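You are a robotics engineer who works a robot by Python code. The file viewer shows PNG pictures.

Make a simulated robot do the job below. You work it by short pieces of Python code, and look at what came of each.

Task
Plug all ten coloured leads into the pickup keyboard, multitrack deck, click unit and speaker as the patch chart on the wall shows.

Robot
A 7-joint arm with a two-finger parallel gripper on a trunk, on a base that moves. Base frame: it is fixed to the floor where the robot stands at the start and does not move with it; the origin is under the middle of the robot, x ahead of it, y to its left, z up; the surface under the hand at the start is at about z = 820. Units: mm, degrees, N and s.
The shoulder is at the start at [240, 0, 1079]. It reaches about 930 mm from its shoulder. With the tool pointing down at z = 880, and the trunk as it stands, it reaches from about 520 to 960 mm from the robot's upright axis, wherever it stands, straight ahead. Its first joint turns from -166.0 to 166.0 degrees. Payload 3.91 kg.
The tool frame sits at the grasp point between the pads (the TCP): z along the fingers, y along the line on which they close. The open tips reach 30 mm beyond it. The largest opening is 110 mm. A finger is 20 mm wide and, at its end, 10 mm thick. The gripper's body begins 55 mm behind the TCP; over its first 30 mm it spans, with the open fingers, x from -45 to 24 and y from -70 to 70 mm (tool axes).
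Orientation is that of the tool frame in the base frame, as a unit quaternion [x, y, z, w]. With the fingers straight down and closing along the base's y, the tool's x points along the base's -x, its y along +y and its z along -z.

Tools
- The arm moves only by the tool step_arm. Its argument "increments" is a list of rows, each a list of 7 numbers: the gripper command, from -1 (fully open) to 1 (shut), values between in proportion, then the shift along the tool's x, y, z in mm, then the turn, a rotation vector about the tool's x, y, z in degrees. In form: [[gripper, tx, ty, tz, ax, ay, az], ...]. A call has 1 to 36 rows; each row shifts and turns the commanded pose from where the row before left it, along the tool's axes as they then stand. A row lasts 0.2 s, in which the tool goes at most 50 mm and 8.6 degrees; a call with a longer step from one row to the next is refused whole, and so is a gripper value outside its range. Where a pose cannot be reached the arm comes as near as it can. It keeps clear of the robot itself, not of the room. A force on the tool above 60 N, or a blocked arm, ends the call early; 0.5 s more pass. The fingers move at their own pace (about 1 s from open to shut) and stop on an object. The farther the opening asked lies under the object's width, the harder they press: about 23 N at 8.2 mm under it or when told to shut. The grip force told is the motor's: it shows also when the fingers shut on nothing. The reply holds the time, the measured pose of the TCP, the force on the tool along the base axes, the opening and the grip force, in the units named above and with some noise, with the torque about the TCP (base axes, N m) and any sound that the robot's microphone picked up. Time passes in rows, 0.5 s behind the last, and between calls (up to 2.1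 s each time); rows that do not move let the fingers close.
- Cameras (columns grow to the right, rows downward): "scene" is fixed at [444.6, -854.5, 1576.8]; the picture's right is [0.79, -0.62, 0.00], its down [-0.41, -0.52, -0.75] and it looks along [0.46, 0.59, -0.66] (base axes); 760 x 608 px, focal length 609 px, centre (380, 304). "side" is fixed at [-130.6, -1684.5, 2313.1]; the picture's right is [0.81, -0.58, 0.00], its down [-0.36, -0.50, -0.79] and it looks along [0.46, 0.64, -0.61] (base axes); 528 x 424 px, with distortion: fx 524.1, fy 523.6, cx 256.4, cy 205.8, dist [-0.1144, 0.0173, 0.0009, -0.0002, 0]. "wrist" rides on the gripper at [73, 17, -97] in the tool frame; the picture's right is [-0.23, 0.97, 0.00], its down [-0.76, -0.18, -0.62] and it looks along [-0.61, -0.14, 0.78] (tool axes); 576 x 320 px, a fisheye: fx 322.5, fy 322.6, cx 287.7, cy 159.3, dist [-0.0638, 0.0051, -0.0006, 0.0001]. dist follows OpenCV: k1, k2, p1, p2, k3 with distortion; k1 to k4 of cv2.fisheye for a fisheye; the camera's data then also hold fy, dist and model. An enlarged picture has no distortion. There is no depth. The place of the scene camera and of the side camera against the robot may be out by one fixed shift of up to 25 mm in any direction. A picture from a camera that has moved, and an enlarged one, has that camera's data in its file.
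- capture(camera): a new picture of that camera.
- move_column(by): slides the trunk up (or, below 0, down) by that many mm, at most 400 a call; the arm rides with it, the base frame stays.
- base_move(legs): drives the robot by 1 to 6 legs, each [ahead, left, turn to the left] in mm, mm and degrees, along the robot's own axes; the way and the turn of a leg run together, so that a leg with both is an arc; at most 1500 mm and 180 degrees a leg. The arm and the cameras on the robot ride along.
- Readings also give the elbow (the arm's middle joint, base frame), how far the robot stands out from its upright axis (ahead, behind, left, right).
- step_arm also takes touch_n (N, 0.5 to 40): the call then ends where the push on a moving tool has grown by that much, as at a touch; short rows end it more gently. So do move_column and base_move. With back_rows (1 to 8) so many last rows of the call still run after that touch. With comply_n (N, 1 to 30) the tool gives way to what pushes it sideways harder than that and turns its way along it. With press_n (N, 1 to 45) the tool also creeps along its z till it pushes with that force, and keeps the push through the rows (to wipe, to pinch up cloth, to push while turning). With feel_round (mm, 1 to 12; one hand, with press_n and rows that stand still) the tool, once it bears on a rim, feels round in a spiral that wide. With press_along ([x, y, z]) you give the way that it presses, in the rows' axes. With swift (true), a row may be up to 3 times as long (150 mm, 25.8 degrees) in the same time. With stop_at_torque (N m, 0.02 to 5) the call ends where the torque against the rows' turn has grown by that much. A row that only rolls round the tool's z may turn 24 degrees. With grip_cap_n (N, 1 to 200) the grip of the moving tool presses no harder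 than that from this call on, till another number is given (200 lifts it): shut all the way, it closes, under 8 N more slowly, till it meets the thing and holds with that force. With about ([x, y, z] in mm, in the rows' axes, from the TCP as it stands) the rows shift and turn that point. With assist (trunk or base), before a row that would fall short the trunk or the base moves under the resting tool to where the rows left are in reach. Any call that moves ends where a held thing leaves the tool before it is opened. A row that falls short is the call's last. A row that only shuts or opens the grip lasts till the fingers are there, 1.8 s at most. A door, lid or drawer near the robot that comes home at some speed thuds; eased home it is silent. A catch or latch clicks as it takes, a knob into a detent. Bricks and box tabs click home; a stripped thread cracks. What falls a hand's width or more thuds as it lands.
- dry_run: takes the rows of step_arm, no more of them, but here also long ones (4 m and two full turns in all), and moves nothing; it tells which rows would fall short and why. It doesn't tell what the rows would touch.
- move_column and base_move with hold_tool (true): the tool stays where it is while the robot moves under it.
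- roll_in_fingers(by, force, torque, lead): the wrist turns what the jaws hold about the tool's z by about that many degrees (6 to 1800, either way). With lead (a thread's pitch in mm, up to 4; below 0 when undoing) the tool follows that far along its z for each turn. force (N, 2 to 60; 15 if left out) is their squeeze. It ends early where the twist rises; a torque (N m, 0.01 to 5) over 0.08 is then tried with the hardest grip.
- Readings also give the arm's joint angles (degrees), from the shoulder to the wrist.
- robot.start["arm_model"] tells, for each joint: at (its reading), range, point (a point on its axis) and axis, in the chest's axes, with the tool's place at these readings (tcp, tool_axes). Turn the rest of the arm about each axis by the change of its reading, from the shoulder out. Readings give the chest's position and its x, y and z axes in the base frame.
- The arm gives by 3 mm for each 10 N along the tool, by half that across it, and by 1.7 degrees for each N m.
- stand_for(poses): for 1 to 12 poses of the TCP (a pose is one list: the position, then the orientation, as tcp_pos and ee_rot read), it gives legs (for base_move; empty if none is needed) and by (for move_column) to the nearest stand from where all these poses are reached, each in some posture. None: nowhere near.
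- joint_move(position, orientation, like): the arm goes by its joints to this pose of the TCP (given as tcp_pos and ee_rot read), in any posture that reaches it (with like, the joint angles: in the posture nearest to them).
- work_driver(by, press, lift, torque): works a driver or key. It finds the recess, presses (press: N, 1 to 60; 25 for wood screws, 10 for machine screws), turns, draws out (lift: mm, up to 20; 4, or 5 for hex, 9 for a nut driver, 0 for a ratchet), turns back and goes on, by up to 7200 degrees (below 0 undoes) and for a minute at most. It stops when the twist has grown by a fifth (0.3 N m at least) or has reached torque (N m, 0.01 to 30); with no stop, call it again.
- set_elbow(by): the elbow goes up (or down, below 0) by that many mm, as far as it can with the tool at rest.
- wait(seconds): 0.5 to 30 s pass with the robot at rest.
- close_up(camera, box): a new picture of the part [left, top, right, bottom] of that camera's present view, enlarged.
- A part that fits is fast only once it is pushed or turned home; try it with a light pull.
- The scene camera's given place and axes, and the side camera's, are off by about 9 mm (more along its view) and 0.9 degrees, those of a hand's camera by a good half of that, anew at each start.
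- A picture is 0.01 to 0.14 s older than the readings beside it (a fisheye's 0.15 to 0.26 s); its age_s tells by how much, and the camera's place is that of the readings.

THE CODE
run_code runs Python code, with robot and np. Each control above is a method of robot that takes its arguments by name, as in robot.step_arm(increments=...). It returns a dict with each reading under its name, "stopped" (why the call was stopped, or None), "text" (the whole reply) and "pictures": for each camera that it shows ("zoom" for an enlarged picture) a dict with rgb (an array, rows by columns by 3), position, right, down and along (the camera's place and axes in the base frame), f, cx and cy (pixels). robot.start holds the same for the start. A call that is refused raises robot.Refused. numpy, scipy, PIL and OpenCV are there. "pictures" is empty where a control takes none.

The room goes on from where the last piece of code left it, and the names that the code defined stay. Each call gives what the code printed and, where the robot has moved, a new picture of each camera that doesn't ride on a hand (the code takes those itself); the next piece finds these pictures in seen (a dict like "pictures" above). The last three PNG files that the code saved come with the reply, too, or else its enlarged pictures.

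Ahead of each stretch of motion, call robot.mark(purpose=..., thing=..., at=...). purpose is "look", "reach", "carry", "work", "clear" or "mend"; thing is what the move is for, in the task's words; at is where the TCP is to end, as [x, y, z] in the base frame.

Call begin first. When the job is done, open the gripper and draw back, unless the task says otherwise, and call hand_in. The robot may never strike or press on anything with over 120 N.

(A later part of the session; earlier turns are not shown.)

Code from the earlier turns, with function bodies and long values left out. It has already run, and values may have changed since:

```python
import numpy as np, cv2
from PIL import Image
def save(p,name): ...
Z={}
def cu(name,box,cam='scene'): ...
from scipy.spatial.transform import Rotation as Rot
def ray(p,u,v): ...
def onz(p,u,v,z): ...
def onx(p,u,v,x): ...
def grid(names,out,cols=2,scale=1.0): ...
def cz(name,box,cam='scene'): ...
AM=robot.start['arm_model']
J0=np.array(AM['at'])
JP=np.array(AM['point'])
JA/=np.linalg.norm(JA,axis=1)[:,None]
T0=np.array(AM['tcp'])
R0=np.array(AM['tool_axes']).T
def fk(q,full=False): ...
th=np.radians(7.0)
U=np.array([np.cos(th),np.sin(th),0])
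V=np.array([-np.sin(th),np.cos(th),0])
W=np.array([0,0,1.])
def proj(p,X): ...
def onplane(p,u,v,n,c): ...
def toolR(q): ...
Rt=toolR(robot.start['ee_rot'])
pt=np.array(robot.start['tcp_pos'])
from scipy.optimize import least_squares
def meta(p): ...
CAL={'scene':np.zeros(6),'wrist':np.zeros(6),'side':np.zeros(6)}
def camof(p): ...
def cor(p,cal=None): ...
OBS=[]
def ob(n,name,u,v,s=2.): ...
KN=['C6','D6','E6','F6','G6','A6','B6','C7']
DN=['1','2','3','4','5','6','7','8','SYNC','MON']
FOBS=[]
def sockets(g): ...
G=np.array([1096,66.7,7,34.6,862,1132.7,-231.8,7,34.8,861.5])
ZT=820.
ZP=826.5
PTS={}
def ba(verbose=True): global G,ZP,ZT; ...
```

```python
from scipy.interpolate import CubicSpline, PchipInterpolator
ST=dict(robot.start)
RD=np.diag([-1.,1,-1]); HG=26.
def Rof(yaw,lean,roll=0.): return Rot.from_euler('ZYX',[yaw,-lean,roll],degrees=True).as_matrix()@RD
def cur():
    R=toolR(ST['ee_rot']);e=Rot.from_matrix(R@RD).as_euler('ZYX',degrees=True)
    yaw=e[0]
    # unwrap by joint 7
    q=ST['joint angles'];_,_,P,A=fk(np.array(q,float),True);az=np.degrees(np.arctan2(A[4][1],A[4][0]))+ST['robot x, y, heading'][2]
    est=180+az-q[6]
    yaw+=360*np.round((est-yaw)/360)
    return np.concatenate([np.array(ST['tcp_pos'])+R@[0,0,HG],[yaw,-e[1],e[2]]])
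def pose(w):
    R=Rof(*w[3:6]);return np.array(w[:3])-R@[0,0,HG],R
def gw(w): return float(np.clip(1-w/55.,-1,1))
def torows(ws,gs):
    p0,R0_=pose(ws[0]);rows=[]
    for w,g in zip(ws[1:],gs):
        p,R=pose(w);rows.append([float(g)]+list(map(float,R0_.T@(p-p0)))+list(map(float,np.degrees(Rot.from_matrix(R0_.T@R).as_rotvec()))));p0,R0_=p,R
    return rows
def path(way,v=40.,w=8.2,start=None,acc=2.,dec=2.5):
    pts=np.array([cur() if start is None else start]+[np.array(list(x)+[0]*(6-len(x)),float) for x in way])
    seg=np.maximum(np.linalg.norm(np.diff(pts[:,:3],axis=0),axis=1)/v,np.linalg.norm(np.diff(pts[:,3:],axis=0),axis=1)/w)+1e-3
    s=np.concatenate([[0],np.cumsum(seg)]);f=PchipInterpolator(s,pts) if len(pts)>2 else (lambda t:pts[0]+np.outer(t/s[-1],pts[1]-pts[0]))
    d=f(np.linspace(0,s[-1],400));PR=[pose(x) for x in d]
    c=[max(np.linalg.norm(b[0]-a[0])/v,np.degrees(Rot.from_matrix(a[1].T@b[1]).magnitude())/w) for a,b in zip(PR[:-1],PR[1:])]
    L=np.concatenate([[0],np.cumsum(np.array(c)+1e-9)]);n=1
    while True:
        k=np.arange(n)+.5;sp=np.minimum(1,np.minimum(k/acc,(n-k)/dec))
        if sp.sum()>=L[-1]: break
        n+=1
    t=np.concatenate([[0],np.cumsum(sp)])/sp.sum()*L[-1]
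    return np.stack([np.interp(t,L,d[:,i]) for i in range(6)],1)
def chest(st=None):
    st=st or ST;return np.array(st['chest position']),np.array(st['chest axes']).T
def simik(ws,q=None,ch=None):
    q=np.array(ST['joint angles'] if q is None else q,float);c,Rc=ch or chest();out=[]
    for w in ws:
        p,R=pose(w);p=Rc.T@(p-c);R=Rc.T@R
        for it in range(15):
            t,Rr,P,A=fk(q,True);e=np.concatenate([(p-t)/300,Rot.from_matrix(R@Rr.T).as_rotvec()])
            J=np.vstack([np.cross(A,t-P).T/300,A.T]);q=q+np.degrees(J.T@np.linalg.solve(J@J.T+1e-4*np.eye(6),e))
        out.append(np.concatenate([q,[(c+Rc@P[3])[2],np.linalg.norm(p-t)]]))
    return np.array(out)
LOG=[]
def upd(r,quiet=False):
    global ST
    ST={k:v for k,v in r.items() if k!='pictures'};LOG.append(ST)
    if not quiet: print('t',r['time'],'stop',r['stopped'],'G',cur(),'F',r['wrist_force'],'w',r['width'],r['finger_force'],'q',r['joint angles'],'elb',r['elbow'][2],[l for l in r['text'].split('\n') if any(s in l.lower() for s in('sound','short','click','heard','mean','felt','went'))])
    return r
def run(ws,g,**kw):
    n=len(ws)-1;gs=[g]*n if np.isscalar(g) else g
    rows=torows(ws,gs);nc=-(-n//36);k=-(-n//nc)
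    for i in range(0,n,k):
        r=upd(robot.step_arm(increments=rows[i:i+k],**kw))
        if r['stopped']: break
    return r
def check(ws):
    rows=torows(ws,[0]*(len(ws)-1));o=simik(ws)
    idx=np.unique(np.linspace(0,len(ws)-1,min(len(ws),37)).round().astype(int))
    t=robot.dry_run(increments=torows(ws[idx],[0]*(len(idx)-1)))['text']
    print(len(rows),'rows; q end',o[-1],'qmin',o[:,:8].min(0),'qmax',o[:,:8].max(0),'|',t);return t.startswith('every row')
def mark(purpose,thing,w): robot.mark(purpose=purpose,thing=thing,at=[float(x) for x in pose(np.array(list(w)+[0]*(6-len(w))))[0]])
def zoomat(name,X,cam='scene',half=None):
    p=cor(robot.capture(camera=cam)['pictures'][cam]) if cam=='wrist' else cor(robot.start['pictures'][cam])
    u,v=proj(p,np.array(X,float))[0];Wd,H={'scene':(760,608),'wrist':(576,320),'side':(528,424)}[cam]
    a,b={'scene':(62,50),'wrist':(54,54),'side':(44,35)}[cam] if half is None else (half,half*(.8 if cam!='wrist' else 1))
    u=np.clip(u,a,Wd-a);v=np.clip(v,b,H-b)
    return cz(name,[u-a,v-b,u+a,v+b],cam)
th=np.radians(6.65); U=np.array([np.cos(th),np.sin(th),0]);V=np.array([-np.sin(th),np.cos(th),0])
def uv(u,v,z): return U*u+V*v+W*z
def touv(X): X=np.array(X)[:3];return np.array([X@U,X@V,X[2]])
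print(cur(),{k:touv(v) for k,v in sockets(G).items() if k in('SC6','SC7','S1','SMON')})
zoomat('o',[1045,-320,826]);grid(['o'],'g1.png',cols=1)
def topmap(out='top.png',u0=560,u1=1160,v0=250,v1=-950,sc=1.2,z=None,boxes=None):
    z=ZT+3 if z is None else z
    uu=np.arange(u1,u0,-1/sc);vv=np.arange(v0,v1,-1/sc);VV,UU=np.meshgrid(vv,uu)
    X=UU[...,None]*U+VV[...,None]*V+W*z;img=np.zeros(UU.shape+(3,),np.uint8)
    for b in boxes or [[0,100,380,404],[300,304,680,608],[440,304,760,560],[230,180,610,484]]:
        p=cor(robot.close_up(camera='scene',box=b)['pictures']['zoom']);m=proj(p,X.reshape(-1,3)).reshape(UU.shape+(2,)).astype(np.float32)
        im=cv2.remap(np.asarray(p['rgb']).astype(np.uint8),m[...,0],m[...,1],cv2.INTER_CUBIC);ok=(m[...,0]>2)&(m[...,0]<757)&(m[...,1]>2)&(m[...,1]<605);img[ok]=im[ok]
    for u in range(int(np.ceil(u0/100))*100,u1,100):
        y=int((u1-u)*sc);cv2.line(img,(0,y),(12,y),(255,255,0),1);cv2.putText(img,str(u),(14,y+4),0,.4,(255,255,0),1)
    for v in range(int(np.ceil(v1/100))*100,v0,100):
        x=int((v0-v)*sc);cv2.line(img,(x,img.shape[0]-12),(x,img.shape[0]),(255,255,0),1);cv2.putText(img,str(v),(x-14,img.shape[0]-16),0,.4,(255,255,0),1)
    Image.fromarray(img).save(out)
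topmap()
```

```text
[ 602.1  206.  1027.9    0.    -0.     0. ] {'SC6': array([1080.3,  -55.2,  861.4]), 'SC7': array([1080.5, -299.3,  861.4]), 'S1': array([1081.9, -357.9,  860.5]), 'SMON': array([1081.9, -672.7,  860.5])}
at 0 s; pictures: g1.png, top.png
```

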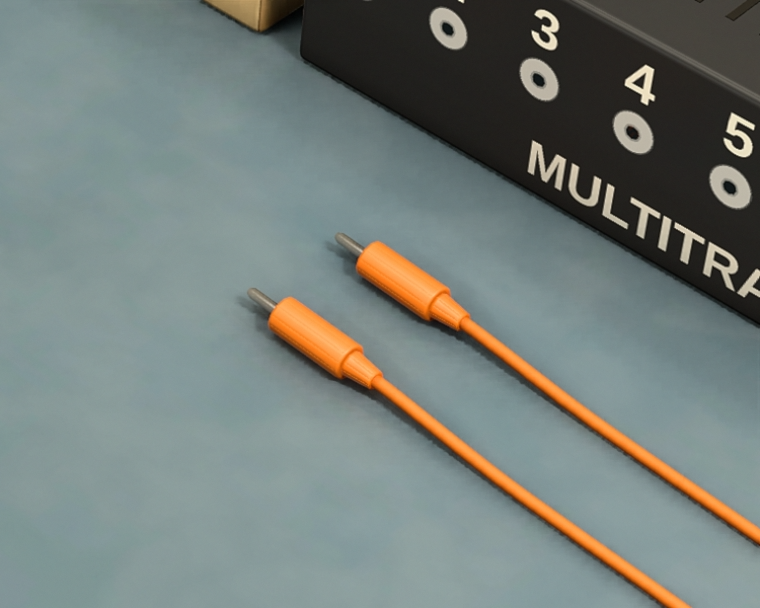

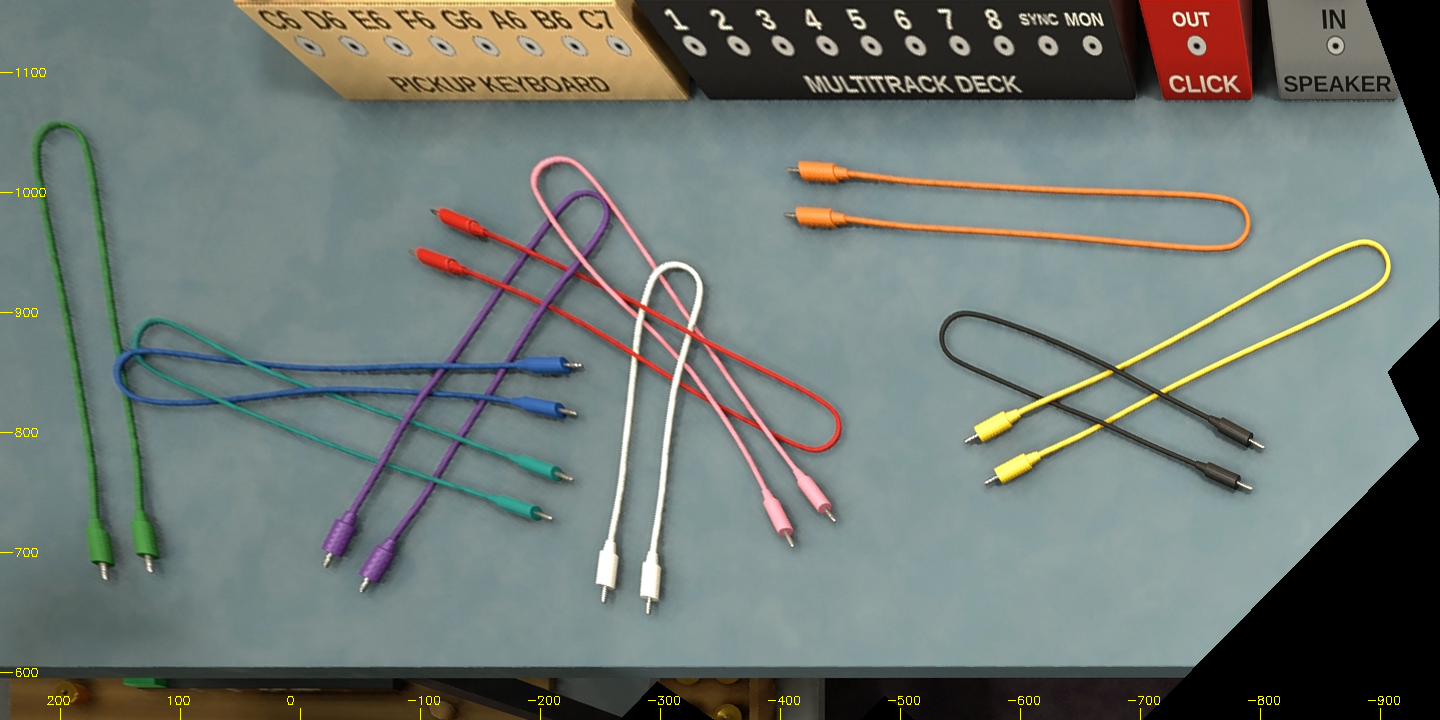

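```python
DG=29.5 # pin tip to grasp point
def plugfrom(tip,end):
    d=tip-end;d/=np.linalg.norm(d);mid=(tip+end)/2
    g=mid+d*(26-DG);return g,np.degrees(np.arctan2(d[1],d[0])),np.degrees(np.arcsin(d[2])),np.linalg.norm(tip-end)
def pick(n,t,e,z=None):
    p=cor(Z[n]);z=ZP if z is None else z
    r=plugfrom(onz(p,*t,z),onz(p,*e,z));print(n,r,'uv',touv(r[0]));return r
for name,u,v in [('o1t',249,291),('o1e',377,381),('o2t',336,235),('o2e',465,322)]: ob('o',name,u,v)
g,yaw,_,_=pick('o',(249,291),(377,381));pick('o',(336,235),(465,322))
hov=list(g+[0,0,45])+[yaw,10,0]
mark('reach','orange lead, first plug',hov)
r=upd(robot.base_move(legs=[[241,-197,7]]));print(r['text'])
ws=path([hov]);check(ws)
```

```text
o (array([1019.9, -319.2,  826. ]), np.float64(93.4971048255554), np.float64(0.0), np.float64(51.43930071530442)) uv [ 976.1 -435.2  826. ]
o (array([1057.6, -316.9,  826. ]), np.float64(93.69309961092416), np.float64(0.0), np.float64(51.62161993938699)) uv [1013.8 -437.3  826. ]
t 2.4 stop None G [ 823.9  100.1 1028.3    7.     0.1   -0. ] F [-0.6, -0.4, 0.2] w 110.2 0.0 q [-85.9, 95.9, 65.8, 113.4, 74.2, 109.5, 148.5] elb 1129.9 []
time: 2.4
tcp_pos: [823.8, 100.1, 1054.3]
ee_rot: [-0.061, 0.998, 0.0, 0.001]
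wrist_force: [-0.6, -0.4, 0.2]
torque: [-0.02, -0.02, 0.0]
width: 110.2
finger_force: 0.0
joint angles: [-85.9, 95.9, 65.8, 113.4, 74.2, 109.5, 148.5]
elbow: [502.4, 208.8, 1129.9]
trunk travel left (down, up): [-594.0, 88.0]
robot x, y, heading: [253.0, -177.7, 7.0]
stands out: [652.0, 340.0, 420.0, 340.0]
chest position: [391.7, -162.1, 1079.0]
chest axes: [[0.9924, 0.1229, -0.0002], [-0.1229, 0.9924, 0.0], [0.0002, 0.0, 1.0]]
15 rows; q end [ -14.4   99.8   97.6   86.8   83.5   92.3   22.3 1135.6    0. ] qmin [ -86.1   95.8   65.7   86.8   74.2   91.1   22.3 1129.9] qmax [ -14.4  103.    97.6  120.2   83.6  109.4  148.6 1162.2] | every row is in reach
at 2 s; pictures: scene, side
```

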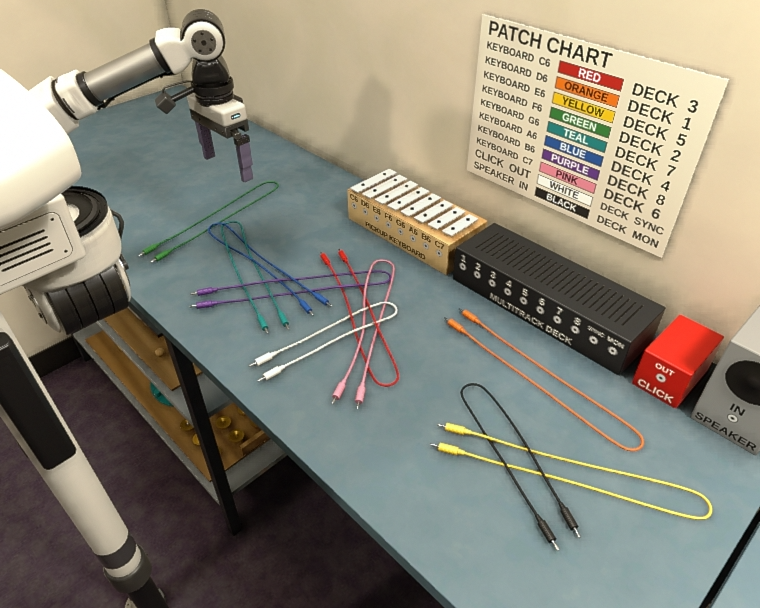

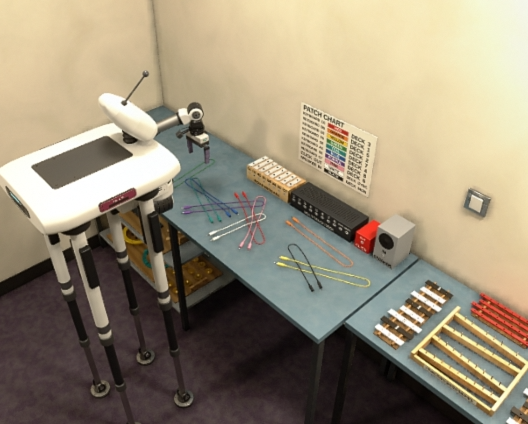

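```python
POSE={}
def zp(name,X,cam='scene',half=None):
    p=zoomat(name,X,cam,half);POSE[name]=(np.array(ST['tcp_pos']),toolR(ST['ee_rot']));return p
zp('f2',np.array(ST['tcp_pos'])+[0,0,-5]);zp('rb',[935,-50,826],half=72)
grid(['f2','rb'],'g1.png')
r=robot.capture(camera='wrist');save(r['pictures']['wrist'],'w.png')
zp('wr',[975,0,826],'wrist');zp('wb',[855,-120,826],'wrist');zp('wt',[770,-120,826],'wrist')
grid(['wr','wb','wt'],'g2.png',cols=3)
t,R=POSE['f2']
for P in [(10,-63,30),(-10,-63,30),(10,55.1,30),(-10,55.1,30)]: print(proj(cor(Z['f2']),t+R@np.array(P)))
```

```text
[[490.4 472.6]]
[[546.9 447.9]]
[[265.6 334.7]]
[[321.  312.6]]
at 2 s; pictures: g1.png, w.png, g2.png
```

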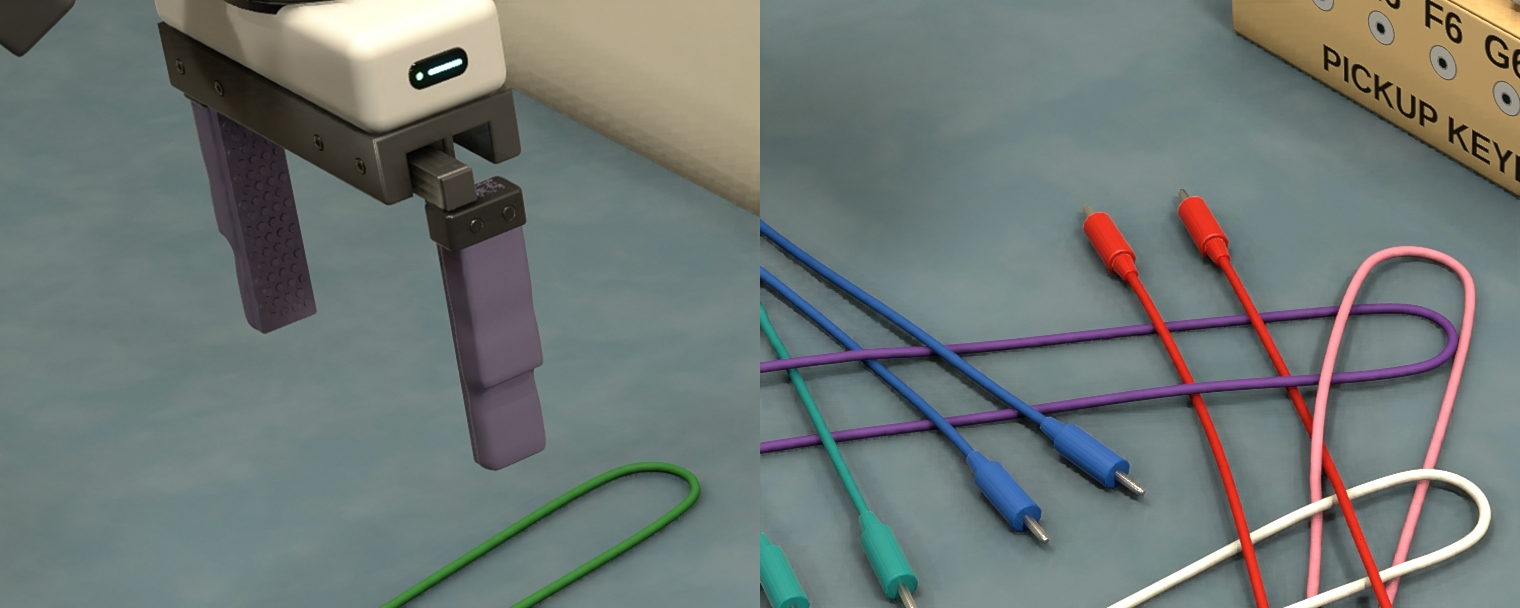

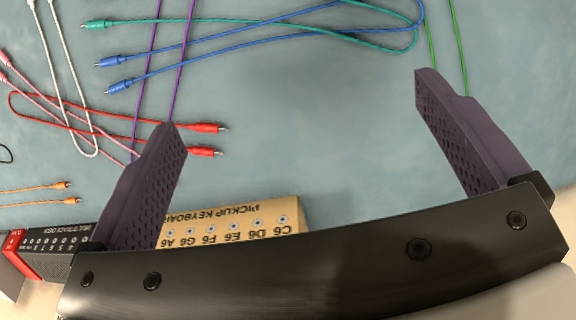

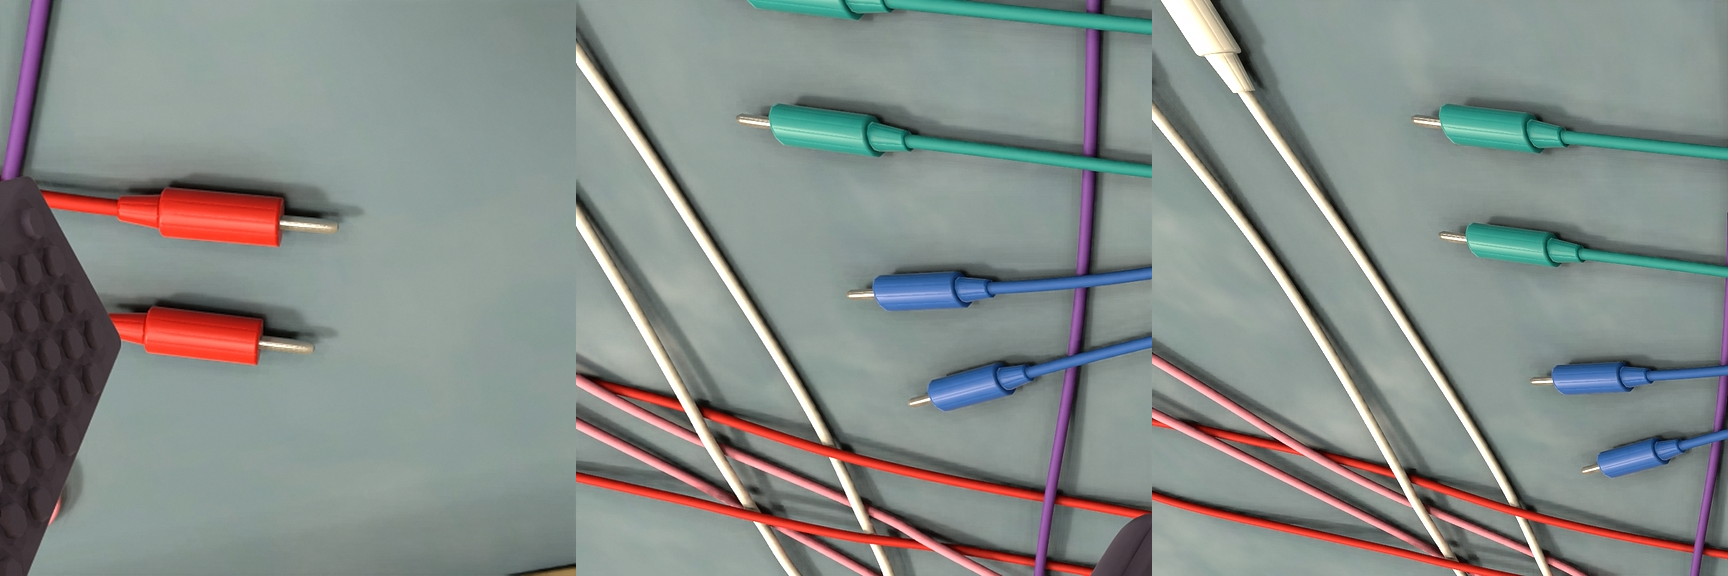

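```python
zp('ws',sockets(G)['SE6'],'wrist',half=60);zp('wo',[1035,-310,826],'wrist')
grid(['ws','wo'],'g1.png')
for n,name,u,v in [('rb','r1t',325,207),('rb','r2t',422,190),('rb','r1e',372,277),('rb','b1t',287,542),('rb','b2t',384,493),('rb','b1e',211,454),('rb','b2e',284,422),
  ('wr','r1t',339,227),('wr','r2t',315,348),('wr','r1e',120,208),('wb','t2t',161,119),('wb','b1t',272,295),('wb','b2t',333,403),('wb','b1e',414,288),('wb','b2e',452,373),('wt','t1t',261,120),('wt','w1e',94,90)]: ob(n,name,u,v)
def fob(n,P,u,v,s=4.): FOBS.append((meta(Z[n]),*POSE[n],np.array(P,float),u,v,s))
fob('f2',(10,55.1,30),265,333);fob('f2',(-10,55.1,30),317,313);fob('f2',(10,-63,30),494,471);fob('f2',(-10,-63,30),546,449)
ba()
print([proj(cor(Z['ws']),sockets(G)['S'+k]) for k in KN])
```

```text
fres wrist [ 10.  -55.1  30. ] [0.7 0.8]
fres wrist [-10.  -55.1  30. ] [4.1 5.4]
fres wrist [10.  55.1 30. ] [-11.9   4.1]
fres wrist [-10.   55.1  30. ] [-9.9  7.3]
fres scene [ 10. -63.  30.] [3.6 0.1]
fres scene [-10. -63.  30.] [ 4.2 -0.9]
fres scene [10.  55.1 30. ] [4.6 1.9]
fres scene [10.  55.1 30. ] [-4.6  2.8]
fres scene [-10.   55.1  30. ] [-2.   0.9]
fres scene [ 10. -63.  30.] [-9.7  0.8]
fres scene [-10. -63.  30.] [-6.1 -1.7]
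cost 26.82583252759737 
scene [ -8.65  18.32 -21.16   0.37  -0.01   0.08] [4.45 3.6  3.06 0.18 0.21 0.11] 
wrist [-2.32 -0.56  6.29  0.08 -0.36  0.42] [0.75 0.78 1.06 0.15 0.17 0.16] 
G [1083.96   66.53    6.43   35.25  860.31 1119.61 -237.41    6.38   35.41  859.48] [2.05 2.73 0.25 0.16 1.8  2.3  2.36 0.23 0.14 1.92] 
z [817.98 824.45] [1.02 0.9 ]
[array([[522.1, 237.8]]), array([[413.7, 254.6]]), array([[307.8, 271. ]]), array([[204.3, 287.1]]), array([[103. , 302.8]]), array([[  4. , 318.1]]), array([[-92.9, 333.1]]), array([[-187.7,  347.8]])]
at 2 s; pictures: g1.png
```

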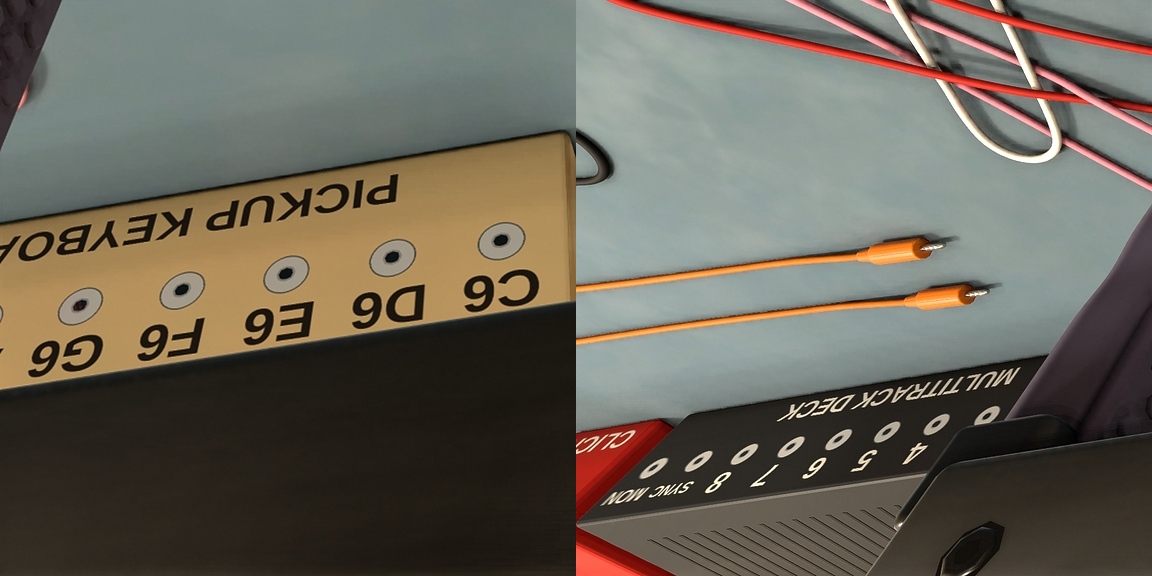

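```python
STAND=1; OFF={0:np.zeros(3),1:np.zeros(3)}; SC={0:np.zeros(3),1:np.array([253.,-177.7,0])}
def stT(k,off=None):
    o=(off or OFF)[k];R=Rot.from_euler('z',o[2],degrees=True).as_matrix();return R,SC[k]-R@SC[k]+[o[0],o[1],0]
def cor(p,cal=None,off=None):
    cam=camof(p);c=(cal or CAL)[cam]
    R=np.stack([p['right'],p['down'],p['along']],1).astype(float)
    u,s,vt=np.linalg.svd(R);R=u@vt;pos=np.array(p['position'],float)
    if cam=='wrist':
        Rs,ts=stT(p.get('stand',STAND),off);R=Rs@R;pos=Rs@pos+ts
    q=dict(p);q['position']=pos+R@c[:3]
    q['right'],q['down'],q['along']=(R@Rot.from_rotvec(np.radians(c[3:])).as_matrix()).T
    return q
def cz(name,box,cam='scene'):
    r=robot.close_up(camera=cam,box=[int(b) for b in box]); p=dict(r['pictures']['zoom']);p['stand']=STAND; Z[name]=p; return p
for o in OBS: o[0]['stand']=0 if (camof(o[0])!='wrist' or o[0]['position'][0]<600) else 1
for o in FOBS: o[0]['stand']=0 if o[1][0]<700 else 1
for n in ['ws','wo']: Z[n]=dict(Z[n],stand=1)
_cur0=cur
def cur():
    w=_cur0();R,t=stT(STAND);w[:3]=R@w[:3]+t;w[3]+=OFF[STAND][2];return w
def chest(st=None):
    st=st or ST;R,t=stT(STAND);return R@np.array(st['chest position'])+t,R@np.array(st['chest axes']).T
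def ba(verbose=True,fixcal=False):
    global G,ZT,ZP
    names=sorted({o[1] for o in OBS if o[1] not in sockets(G)});ks=[k for k in OFF if k>0];n0=24+3*len(ks)
    for n in names:
        if n not in PTS:
            o=[o for o in OBS if o[1]==n][0];PTS[n]=onz(cor(o[0]),o[2],o[3],861 if n[0]=='S' else 826)
    x0=np.concatenate([CAL['scene'],CAL['wrist'],G,[ZT,ZP]]+[OFF[k] for k in ks]+[PTS[n] for n in names])
    def f(x,rep=False):
        cal={'scene':x[:6],'wrist':x[6:12],'side':np.zeros(6)};P=sockets(x[12:22]);zt,zp=x[22:24]
        off={0:np.zeros(3)};off.update({k:x[24+3*i:27+3*i] for i,k in enumerate(ks)})
        P.update({n:x[n0+3*i:n0+3+3*i] for i,n in enumerate(names)})
        r=[];cache={}
        for p,n,u,v,s in OBS:
            k=(tuple(p['position']),p['cx'],p['cy'])
            if k not in cache: cache[k]=cor(p,cal,off)
            e=(proj(cache[k],P[n])[0]-[u,v]);r+=list(e/s)
            if rep and np.abs(e/s).max()>2: print('res',camof(p),n,e)
        for p,t,R,X,u,v,s in FOBS:
            Rs,ts=stT(p['stand'],off);e=proj(cor(p,cal,off),Rs@(t+R@X)+ts)[0]-[u,v];r+=list(e/s)
            if rep and np.abs(e/s).max()>1: print('fres',camof(p),X,e)
        for n in names:
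            if n[0]=='B': r.append((P[n][2]-zt)/0.3)
            elif n[0].islower(): r.append((P[n][2]-zp)/1.0)
        for n,h in (('Bk',x[12:17]),('Bd',x[17:22])):
            a=np.radians(h[2]);uu=np.array([np.cos(a),np.sin(a)])
            for j in '01': r.append((P[n+j][:2]-h[:2])@uu/1.0)
        r+=[(zp-zt-6.5)/.5,(zt-ZT0[0])/ZT0[1],(x[14]-x[19])/.3,(x[15]-x[20])/.1]
        r+=list(x[:3]/15)+list(x[3:6]/.7)+list(x[6:9]/3.5)+list(x[9:12]/.4)
        for k in ks: r+=list(off[k]/[10,10,.7])
        return np.array(r)
    s=least_squares(f,x0,loss='soft_l1',f_scale=2.);x=s.x
    CAL['scene']=x[:6];CAL['wrist']=x[6:12];G=x[12:22];ZT,ZP=x[22:24]
    for i,k in enumerate(ks): OFF[k]=x[24+3*i:27+3*i]
    for i,n in enumerate(names): PTS[n]=x[n0+3*i:n0+3+3*i]
    if verbose:
        f(x,True);sd=np.sqrt(np.diag(np.linalg.inv(s.jac.T@s.jac)))
        with np.printoptions(precision=2): print('cost',s.cost,'\nscene',x[:6],sd[:6],'\nwrist',x[6:12],sd[6:12],'\nG',G,sd[12:22],'\nz',x[22:24],sd[22:24],'\noff',x[24:n0],sd[24:n0])
ZT0=[820,4]
for name,u,v in [('SC6',501,240),('SD6',392,257),('SE6',286,273),('SF6',182,290),('SG6',80,305)]: ob('ws',name,u,v,1.5)
for name,u,v in [('o1t',367,245),('o2t',412,292),('o1e',282,257),('o2e',329,302),('S3',411,415),('S4',361,424),('S5',311,432),('S6',263,439),('S7',215,447),('S8',168,454),('SSYNC',122,461),('SMON',78,468)]: ob('wo',name,u,v,2.)
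ba()
```

```text
fres scene [ 10. -63.  30.] [5.8 3.5]
fres scene [-10. -63.  30.] [7.5 2.2]
fres scene [10.  55.1 30. ] [7.  2.3]
fres scene [10.  55.1 30. ] [-6.2  0.1]
fres scene [ 10. -63.  30.] [-10.    0.2]
fres scene [-10. -63.  30.] [-5.4 -2.5]
cost 31.595304622328683 
scene [-10.61  12.71  -3.08   0.34  -0.31  -0.07] [6.08 3.21 8.22 0.14 0.22 0.19] 
wrist [-3.25  0.05  6.76  0.3  -0.01  0.17] [0.76 0.79 1.11 0.14 0.21 0.22] 
G [1074.06   67.62    6.69   34.63  865.57 1109.37 -231.69    6.68   34.67  865.83] [3.62 2.83 0.31 0.26 1.58 4.29 4.41 0.3  0.26 1.58] 
z [821.31 827.23] [1.78 1.7 ] 
off [-2.46  4.09  0.04] [1.69 1.88 0.12]
at 2 s; pictures: none, as the robot has not moved
```

```python
g,yaw,_,_=pick('o',(249,291),(377,381))
hov=list(g+[0,0,45])+[yaw,10,0]
mark('reach','orange lead, first plug',hov)
c=cur();mid=[.75*hov[0]+.25*c[0],.75*hov[1]+.25*c[1],950,.8*yaw,8,0]
ws=path([mid,hov]);n=len(ws)-1
if check(ws): run(ws,gw(32))
r=robot.capture(camera='wrist');save(r['pictures']['wrist'],'w.png')
zp('h',g,'wrist',half=80);zp('hs',g+[0,0,25]);grid(['h','hs'],'g1.png')
```

```text
o (array([1017.4, -316.7,  827.2]), np.float64(93.50533542206952), np.float64(0.0), np.float64(51.285412433136756)) uv [ 973.9 -432.4  827.2]
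15 rows; q end [ -13.6  103.1  101.1   86.6   79.9   89.2   22.7 1154.1    0. ] qmin [ -86.1   95.8   65.7   86.6   72.8   89.2   22.7 1129.9] qmax [ -13.6  109.4  101.1  118.2   79.9  109.4  148.6 1200.6] | every row is in reach
t 5.9 stop None G [1019.6 -317.6  872.    93.9   10.1    0.2] F [0.1, 0.1, -0.1] w 32.1 0.0 q [-13.3, 103.5, 101.6, 86.3, 79.3, 89.0, 22.7] elb 1152.3 []
at 6 s; pictures: scene, side, w.png, g1.png
```

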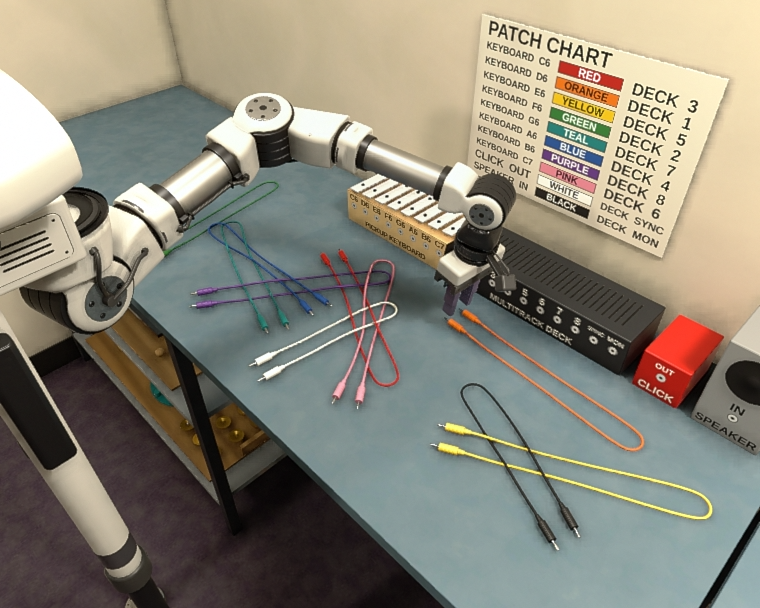

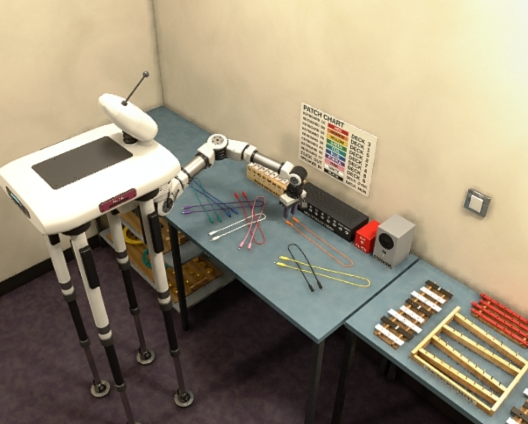

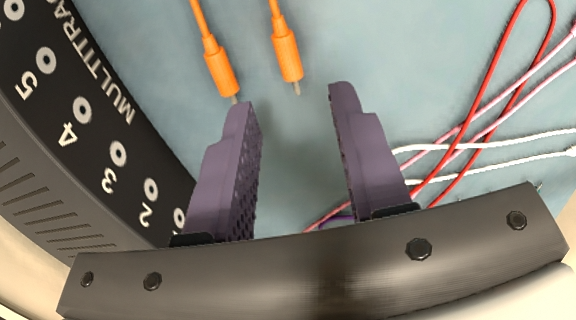

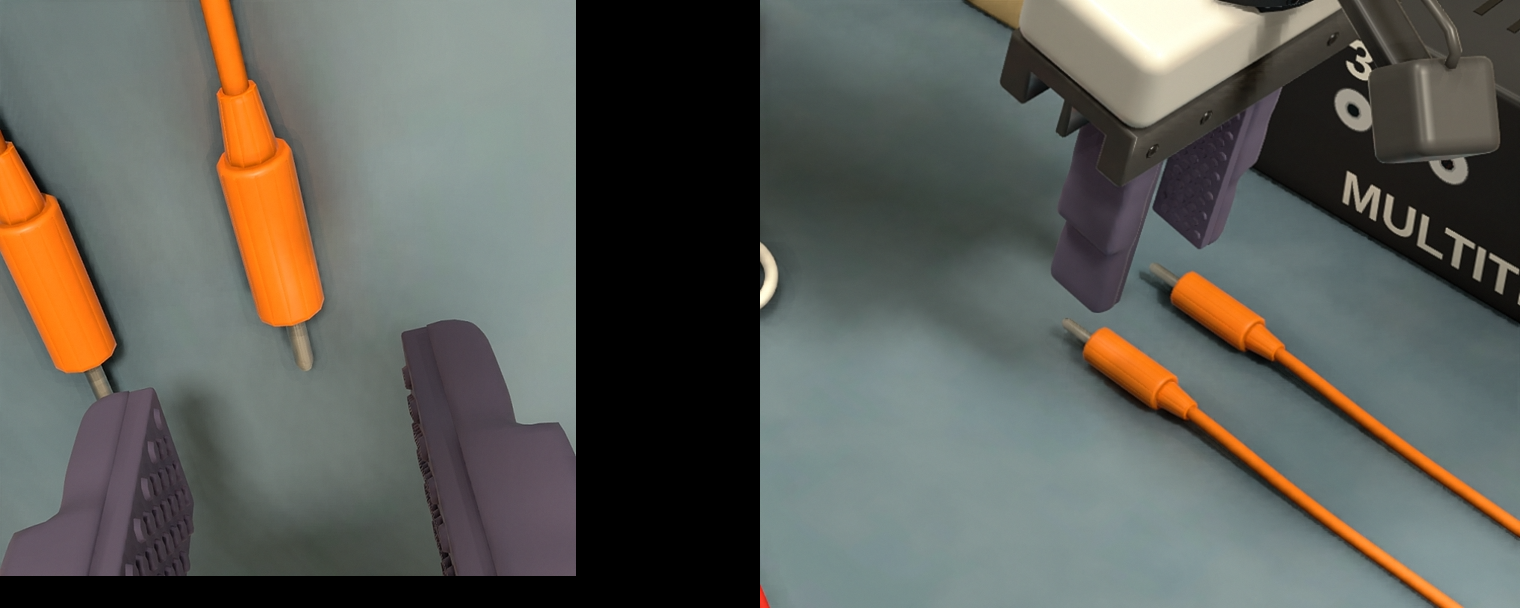

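```python
ob('h','o1t',307,371,4);ob('h','o1e',234,90,4)
fob('h',(10,-16,30),153,388,4);fob('h',(-10,-16,30),195,500,5);fob('h',(10,16,30),401,334,4)
fob('hs',(10,-16,30),442,249,3);fob('hs',(-10,-16,30),394,207,3);fob('hs',(10,24,30),338,313,4);fob('hs',(-10,24,30),292,273,4)
cz('hd',[0,0,210,240],'wrist')
def ringfit(p,X,rad=12,show=None):
    # centre of the dark hole inside a light ring near the predicted place
    pc=cor(p);u,v=proj(pc,X)[0];im=np.asarray(p['rgb']).astype(float).mean(2)
    s=pc['f']/((X-pc['position'])@pc['along']);R=int(rad*s)
    u0,v0=int(u)-R,int(v)-R
    if u0<0 or v0<0 or u0+2*R>im.shape[1] or v0+2*R>im.shape[0]: return None
    sub=im[v0:v0+2*R,u0:u0+2*R];k=max(3,int(5.5*s))|1
    bh=cv2.morphologyEx(sub.astype(np.float32),cv2.MORPH_BLACKHAT,cv2.getStructuringElement(cv2.MORPH_ELLIPSE,(k,k)))
    yy,xx=np.mgrid[:2*R,:2*R];sc=cv2.GaussianBlur(bh,(0,0),max(1,.8*s))*np.exp(-((xx-R)**2+(yy-R)**2)/(2*(6*s)**2))
    y,x=np.unravel_index(sc.argmax(),sc.shape);m=(bh>.5*bh[y,x]).astype(np.uint8);_,lab=cv2.connectedComponents(m);m=lab==lab[y,x]
    return np.array([u0+xx[m].mean(),v0+yy[m].mean()])
im=np.array(Z['hd']['rgb']).astype(np.uint8).copy();new=[]
for k in ['2','3','4','5']:
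    X=sockets(G)['S'+k];c=ringfit(Z['hd'],X);print(k,c,proj(cor(Z['hd']),X))
    if c is not None: cv2.drawMarker(im,tuple(np.round(c).astype(int).tolist()),(255,0,0),0,8);new.append(('S'+k,*c))
Image.fromarray(im).save('g1.png')
for a in new: ob('hd',*a,1.)
ba()
print(plugfrom(PTS['o1t'],PTS['o1e']),pick('h',(307,371),(234,90)),cur())
```

```text
2 [492.9 434.4] [[501.2 444.1]]
3 [440.  386.4] [[451.7 398.4]]
4 [367.  320.2] [[384.1 336.2]]
5 [260.5 223.7] [[286.5 246.4]]
fres scene [10.  55.1 30. ] [5.  3.7]
fres scene [10.  55.1 30. ] [-7.1  0.8]
fres scene [-10.   55.1  30. ] [-4.3 -1.3]
fres scene [ 10. -63.  30.] [-12.8  -0.5]
fres scene [-10. -63.  30.] [-9.  -3.2]
fres wrist [10. 16. 30.] [-9.8 -1.1]
fres scene [ 10. -16.  30.] [-4.1  0.1]
fres scene [-10. -16.  30.] [-5.3 -0.1]
fres scene [10. 24. 30.] [ 5.  -1.5]
fres scene [-10.  24.  30.] [ 1.6 -5.1]
cost 43.190867377495366 
scene [ -5.39  13.34 -16.98   0.17  -0.25   0.08] [2.89 2.46 1.72 0.12 0.14 0.08] 
wrist [-2.75 -0.2   6.97  0.25 -0.21  0.23] [0.44 0.4  0.75 0.11 0.08 0.11] 
G [1079.19   63.67    6.62   34.99  863.1  1113.81 -239.4     6.65   35.03  863.87] [0.78 1.07 0.18 0.08 0.64 0.96 1.19 0.17 0.07 0.65] 
z [818.71 824.62] [0.75 0.52] 
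off [-0.37  2.19 -0.  ] [0.58 1.38 0.11]
h (array([1021.5, -324.6,  824.6]), np.float64(93.8652234972295), np.float64(0.0), np.float64(52.43863932837213)) uv [ 977.  -440.7  824.6]
(array([1021.2, -324.8,  824.9]), np.float64(93.46762481699811), np.float64(-0.2542343195716523), np.float64(52.25768535489081)) (array([1021.5, -324.6,  824.6]), np.float64(93.8652234972295), np.float64(0.0), np.float64(52.43863932837213)) [1021.6 -320.1  872.    93.8   10.1    0.2]
at 6 s; pictures: g1.png
```

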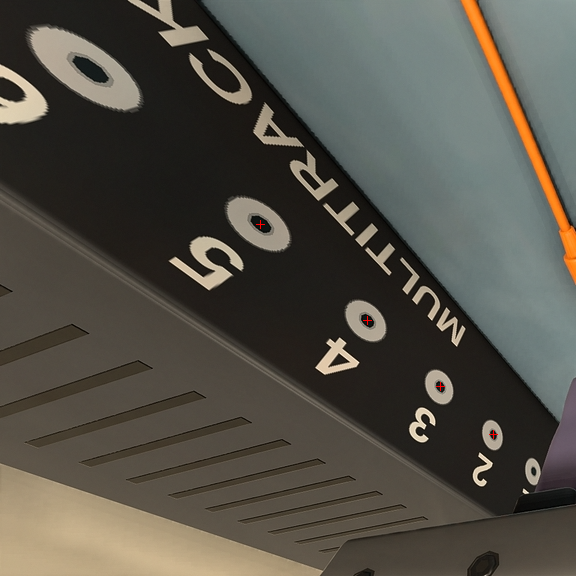

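```python
g,yaw,_,_=pick('h',(307,371),(234,90))
tg=list(g+[0,0,-2])+[93.7,10,0]
mark('reach','orange lead, first plug',tg)
ws=path([[g[0],g[1],g[2]+12,93.7,10,0],tg],v=5,dec=3)
r=run(ws,gw(32),touch_n=2.5);print(r['text'])
zp('h',g,'wrist',half=80);zp('hs',g+[0,0,25]);grid(['h','hs'],'g1.png')
```

```text
h (array([1021.5, -324.6,  824.6]), np.float64(93.8652234972295), np.float64(0.0), np.float64(52.43863932837213)) uv [ 977.  -440.7  824.6]
t 9.1 stop stopped in row 13: the force on the tool changed by as much as was asked; the commanded pose now lies on the row's line, as far along as the tool got G [1021.4 -322.2  824.9   93.2   10.1    0.1] F [-0.6, -0.3, 1.3] w 32.1 0.1 q [-12.1, 100.0, 104.7, 86.0, 82.5, 85.7, 22.1] elb 1132.0 []
time: 9.1
tcp_pos: [1022.1, -329.0, 850.5]
ee_rot: [0.724, -0.684, -0.065, -0.06]
wrist_force: [-0.6, -0.3, 1.3]
torque: [-0.02, 0.01, 0.01]
width: 32.1
finger_force: 0.1
joint angles: [-12.1, 100.0, 104.7, 86.0, 82.5, 85.7, 22.1]
elbow: [837.1, -65.2, 1132.0]
joints allow a turn about the tool's z of: [150.0, -200.0]
trunk travel left (down, up): [-593.0, 89.0]
robot x, y, heading: [253.4, -178.0, 7.0]
stands out: [800.0, 340.0, 340.0, 362.0]
chest position: [392.8, -162.0, 1077.8]
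chest axes: [[0.9924, 0.123, 0.0], [-0.123, 0.9924, 0.0], [0.0, 0.0, 1.0]]
stopped in row 13: the force on the tool changed by as much as was asked; the commanded pose now lies on the row's line, as far along as the tool got
at 9 s; pictures: scene, side, g1.png
```

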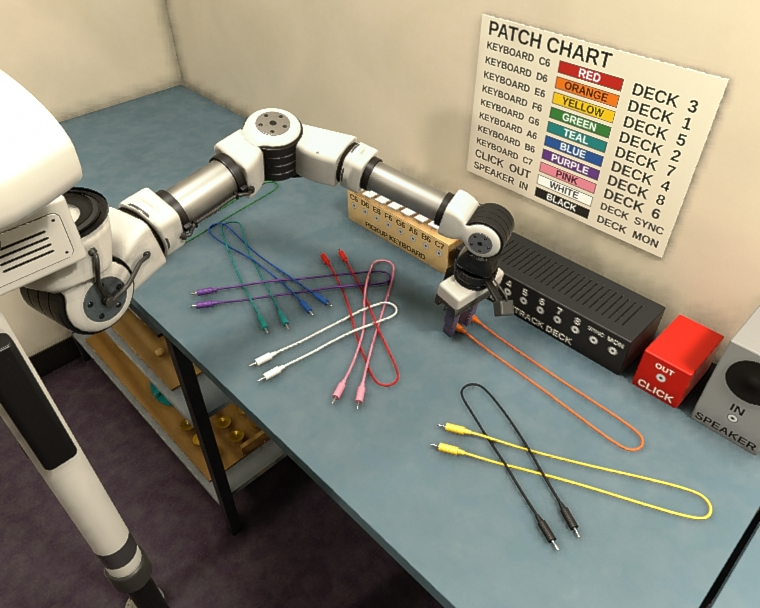

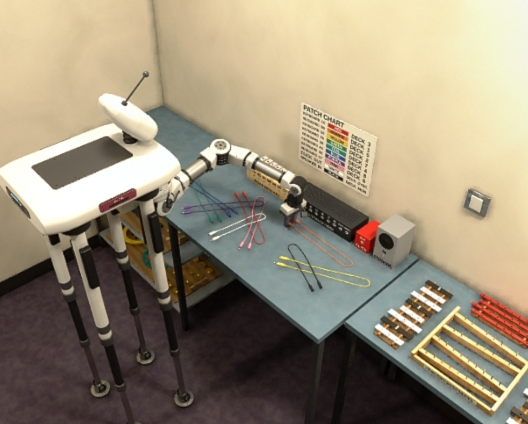

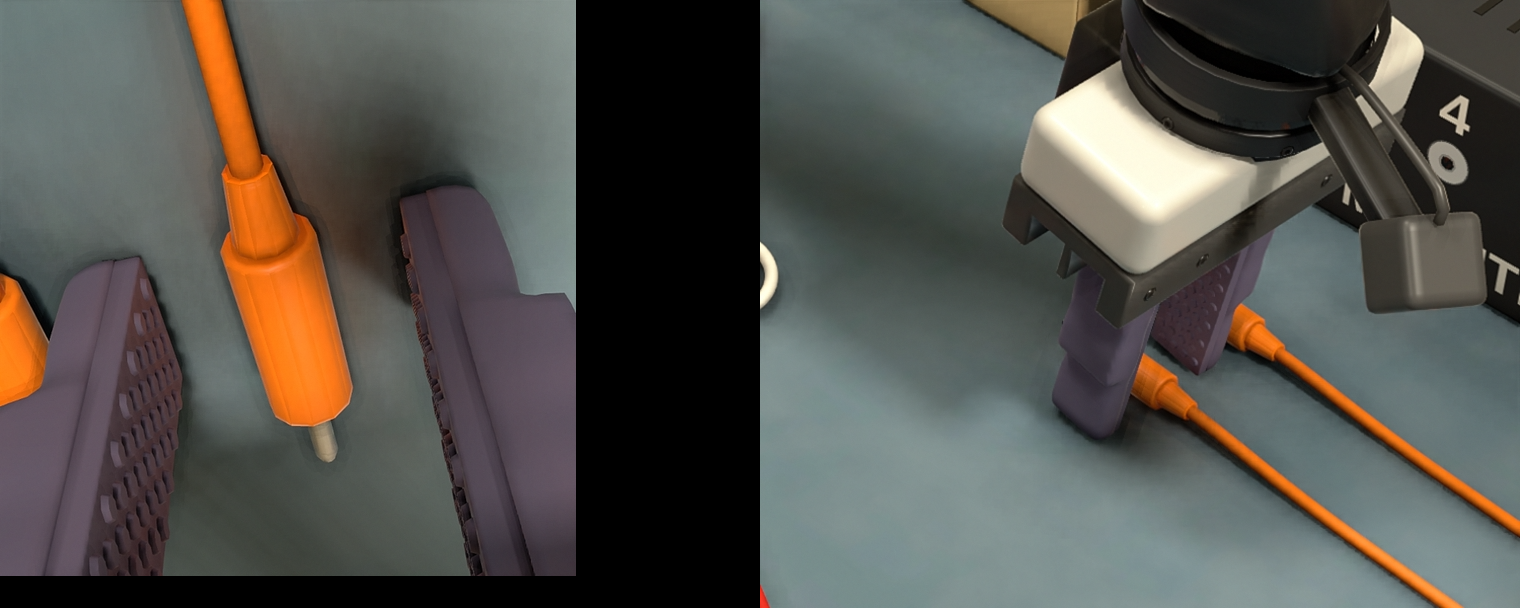

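```python
ob('h','o1t',328,462,4);ob('h','o1e',247,168,4)
fob('h',(10,-16,30),139,256,4);fob('h',(-10,-16,30),183,369,5);fob('h',(10,16,30),399,200,4)
ZT0=[819.4,.6];ba(False);print(plugfrom(PTS['o1t'],PTS['o1e']),CAL,ZT,ZP)
c=cur();w1=c+[0,-1,0.9,0,0,0]
rows=torows([c,w1],[gw(20)])+[[1,0,0,0,0,0,0]]
r=upd(robot.step_arm(increments=rows))
zp('h',cur()[:3],'wrist',half=60)
def pre(s,gap=10,lean=10,dg=None):
    X=sockets(G)['S'+s] if 'S'+s in sockets(G) else PTS['S'+s]
    return np.array(list(X-U*((dg or DG)+gap))+[np.degrees(th),lean,0])
p=pre('D6');c=cur()
ws=path([list(c[:3]+[0,5,35])+[c[3]-2,10,0],list(uv(1010,-260,895))+[55,10,0],list(uv(1022,-120,880))+[14,10,0],p],v=35)
if check(ws) and 9<ST['width']<15:
    mark('carry','orange lead to keyboard D6',p);run(ws,1)
zp('i',cur()[:3]+U*25,'wrist',half=60);zp('is',cur()[:3]+U*20);grid(['h','i','is'],'g1.png',cols=3)
```

```text
(array([1020.7, -323.9,  825.6]), np.float64(93.01243450407671), np.float64(-0.5187357630634649), np.float64(51.982500561929065)) {'scene': array([ -5.5,  13.5, -15.2,   0.2,  -0.3,   0.1]), 'wrist': array([-2.4,  0.3,  7.5,  0.3, -0.3,  0.2]), 'side': array([0., 0., 0., 0., 0., 0.])} 819.2516020869076 825.0680085400062
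t 9.7 stop None G [1019.8 -324.4  827.6   93.2   10.1    0.1] F [0.4, -0.2, 0.0] w 10.7 22.9 q [-12.1, 100.1, 104.6, 86.0, 82.4, 85.7, 21.9] elb 1132.0 []
15 rows; q end [ -58.1   98.7   96.1   94.8   87.8   75.1  143.5 1128.3    0. ] qmin [ -58.4   98.7   95.2   86.    80.4   75.1   21.9 1128.3] qmax [ -12.   106.   104.6  101.2   87.8   88.   143.5 1172.3] | every row is in reach
t 13.1 stop None G [1044.2   25.1  861.1    7.    10.2   -0.4] F [0.6, 0.0, 0.1] w 10.8 22.6 q [-58.1, 98.5, 96.6, 94.8, 88.0, 74.3, 143.2] elb 1126.7 []
at 14 s; pictures: scene, side
```

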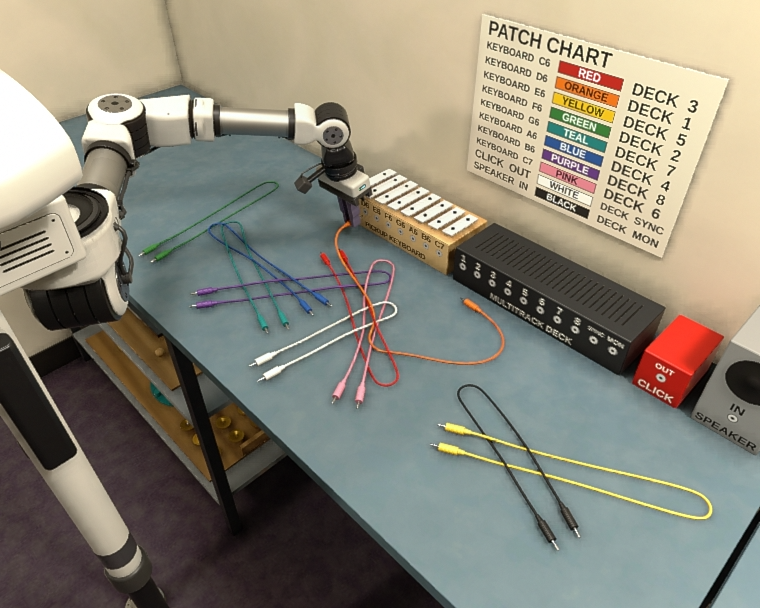

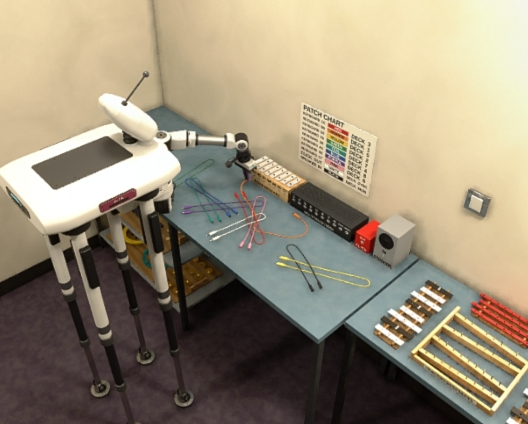

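```python
grid(['h','i'],'g1.png');grid(['is'],'g2.png',cols=1)
for r in LOG[-4:]: print(r['tcp_pos'],r['robot x, y, heading'],r['chest position'])
print(p,cur())
```

```text
[1022.3, -326.8, 897.6] [253.4, -178.0, 7.0] [392.8, -161.9, 1077.8]
[1022.1, -329.0, 850.5] [253.4, -178.0, 7.0] [392.8, -162.0, 1077.8]
[1020.9, -331.3, 853.2] [253.4, -178.0, 7.0] [392.8, -162.0, 1077.8]
[1040.3, 22.4, 886.7] [253.4, -178.0, 7.0] [392.8, -162.0, 1077.8]
[1043.5   24.6  863.4    6.7   10.     0. ] [1044.2   25.1  861.1    7.    10.2   -0.4]
at 14 s; pictures: g1.png, g2.png
```

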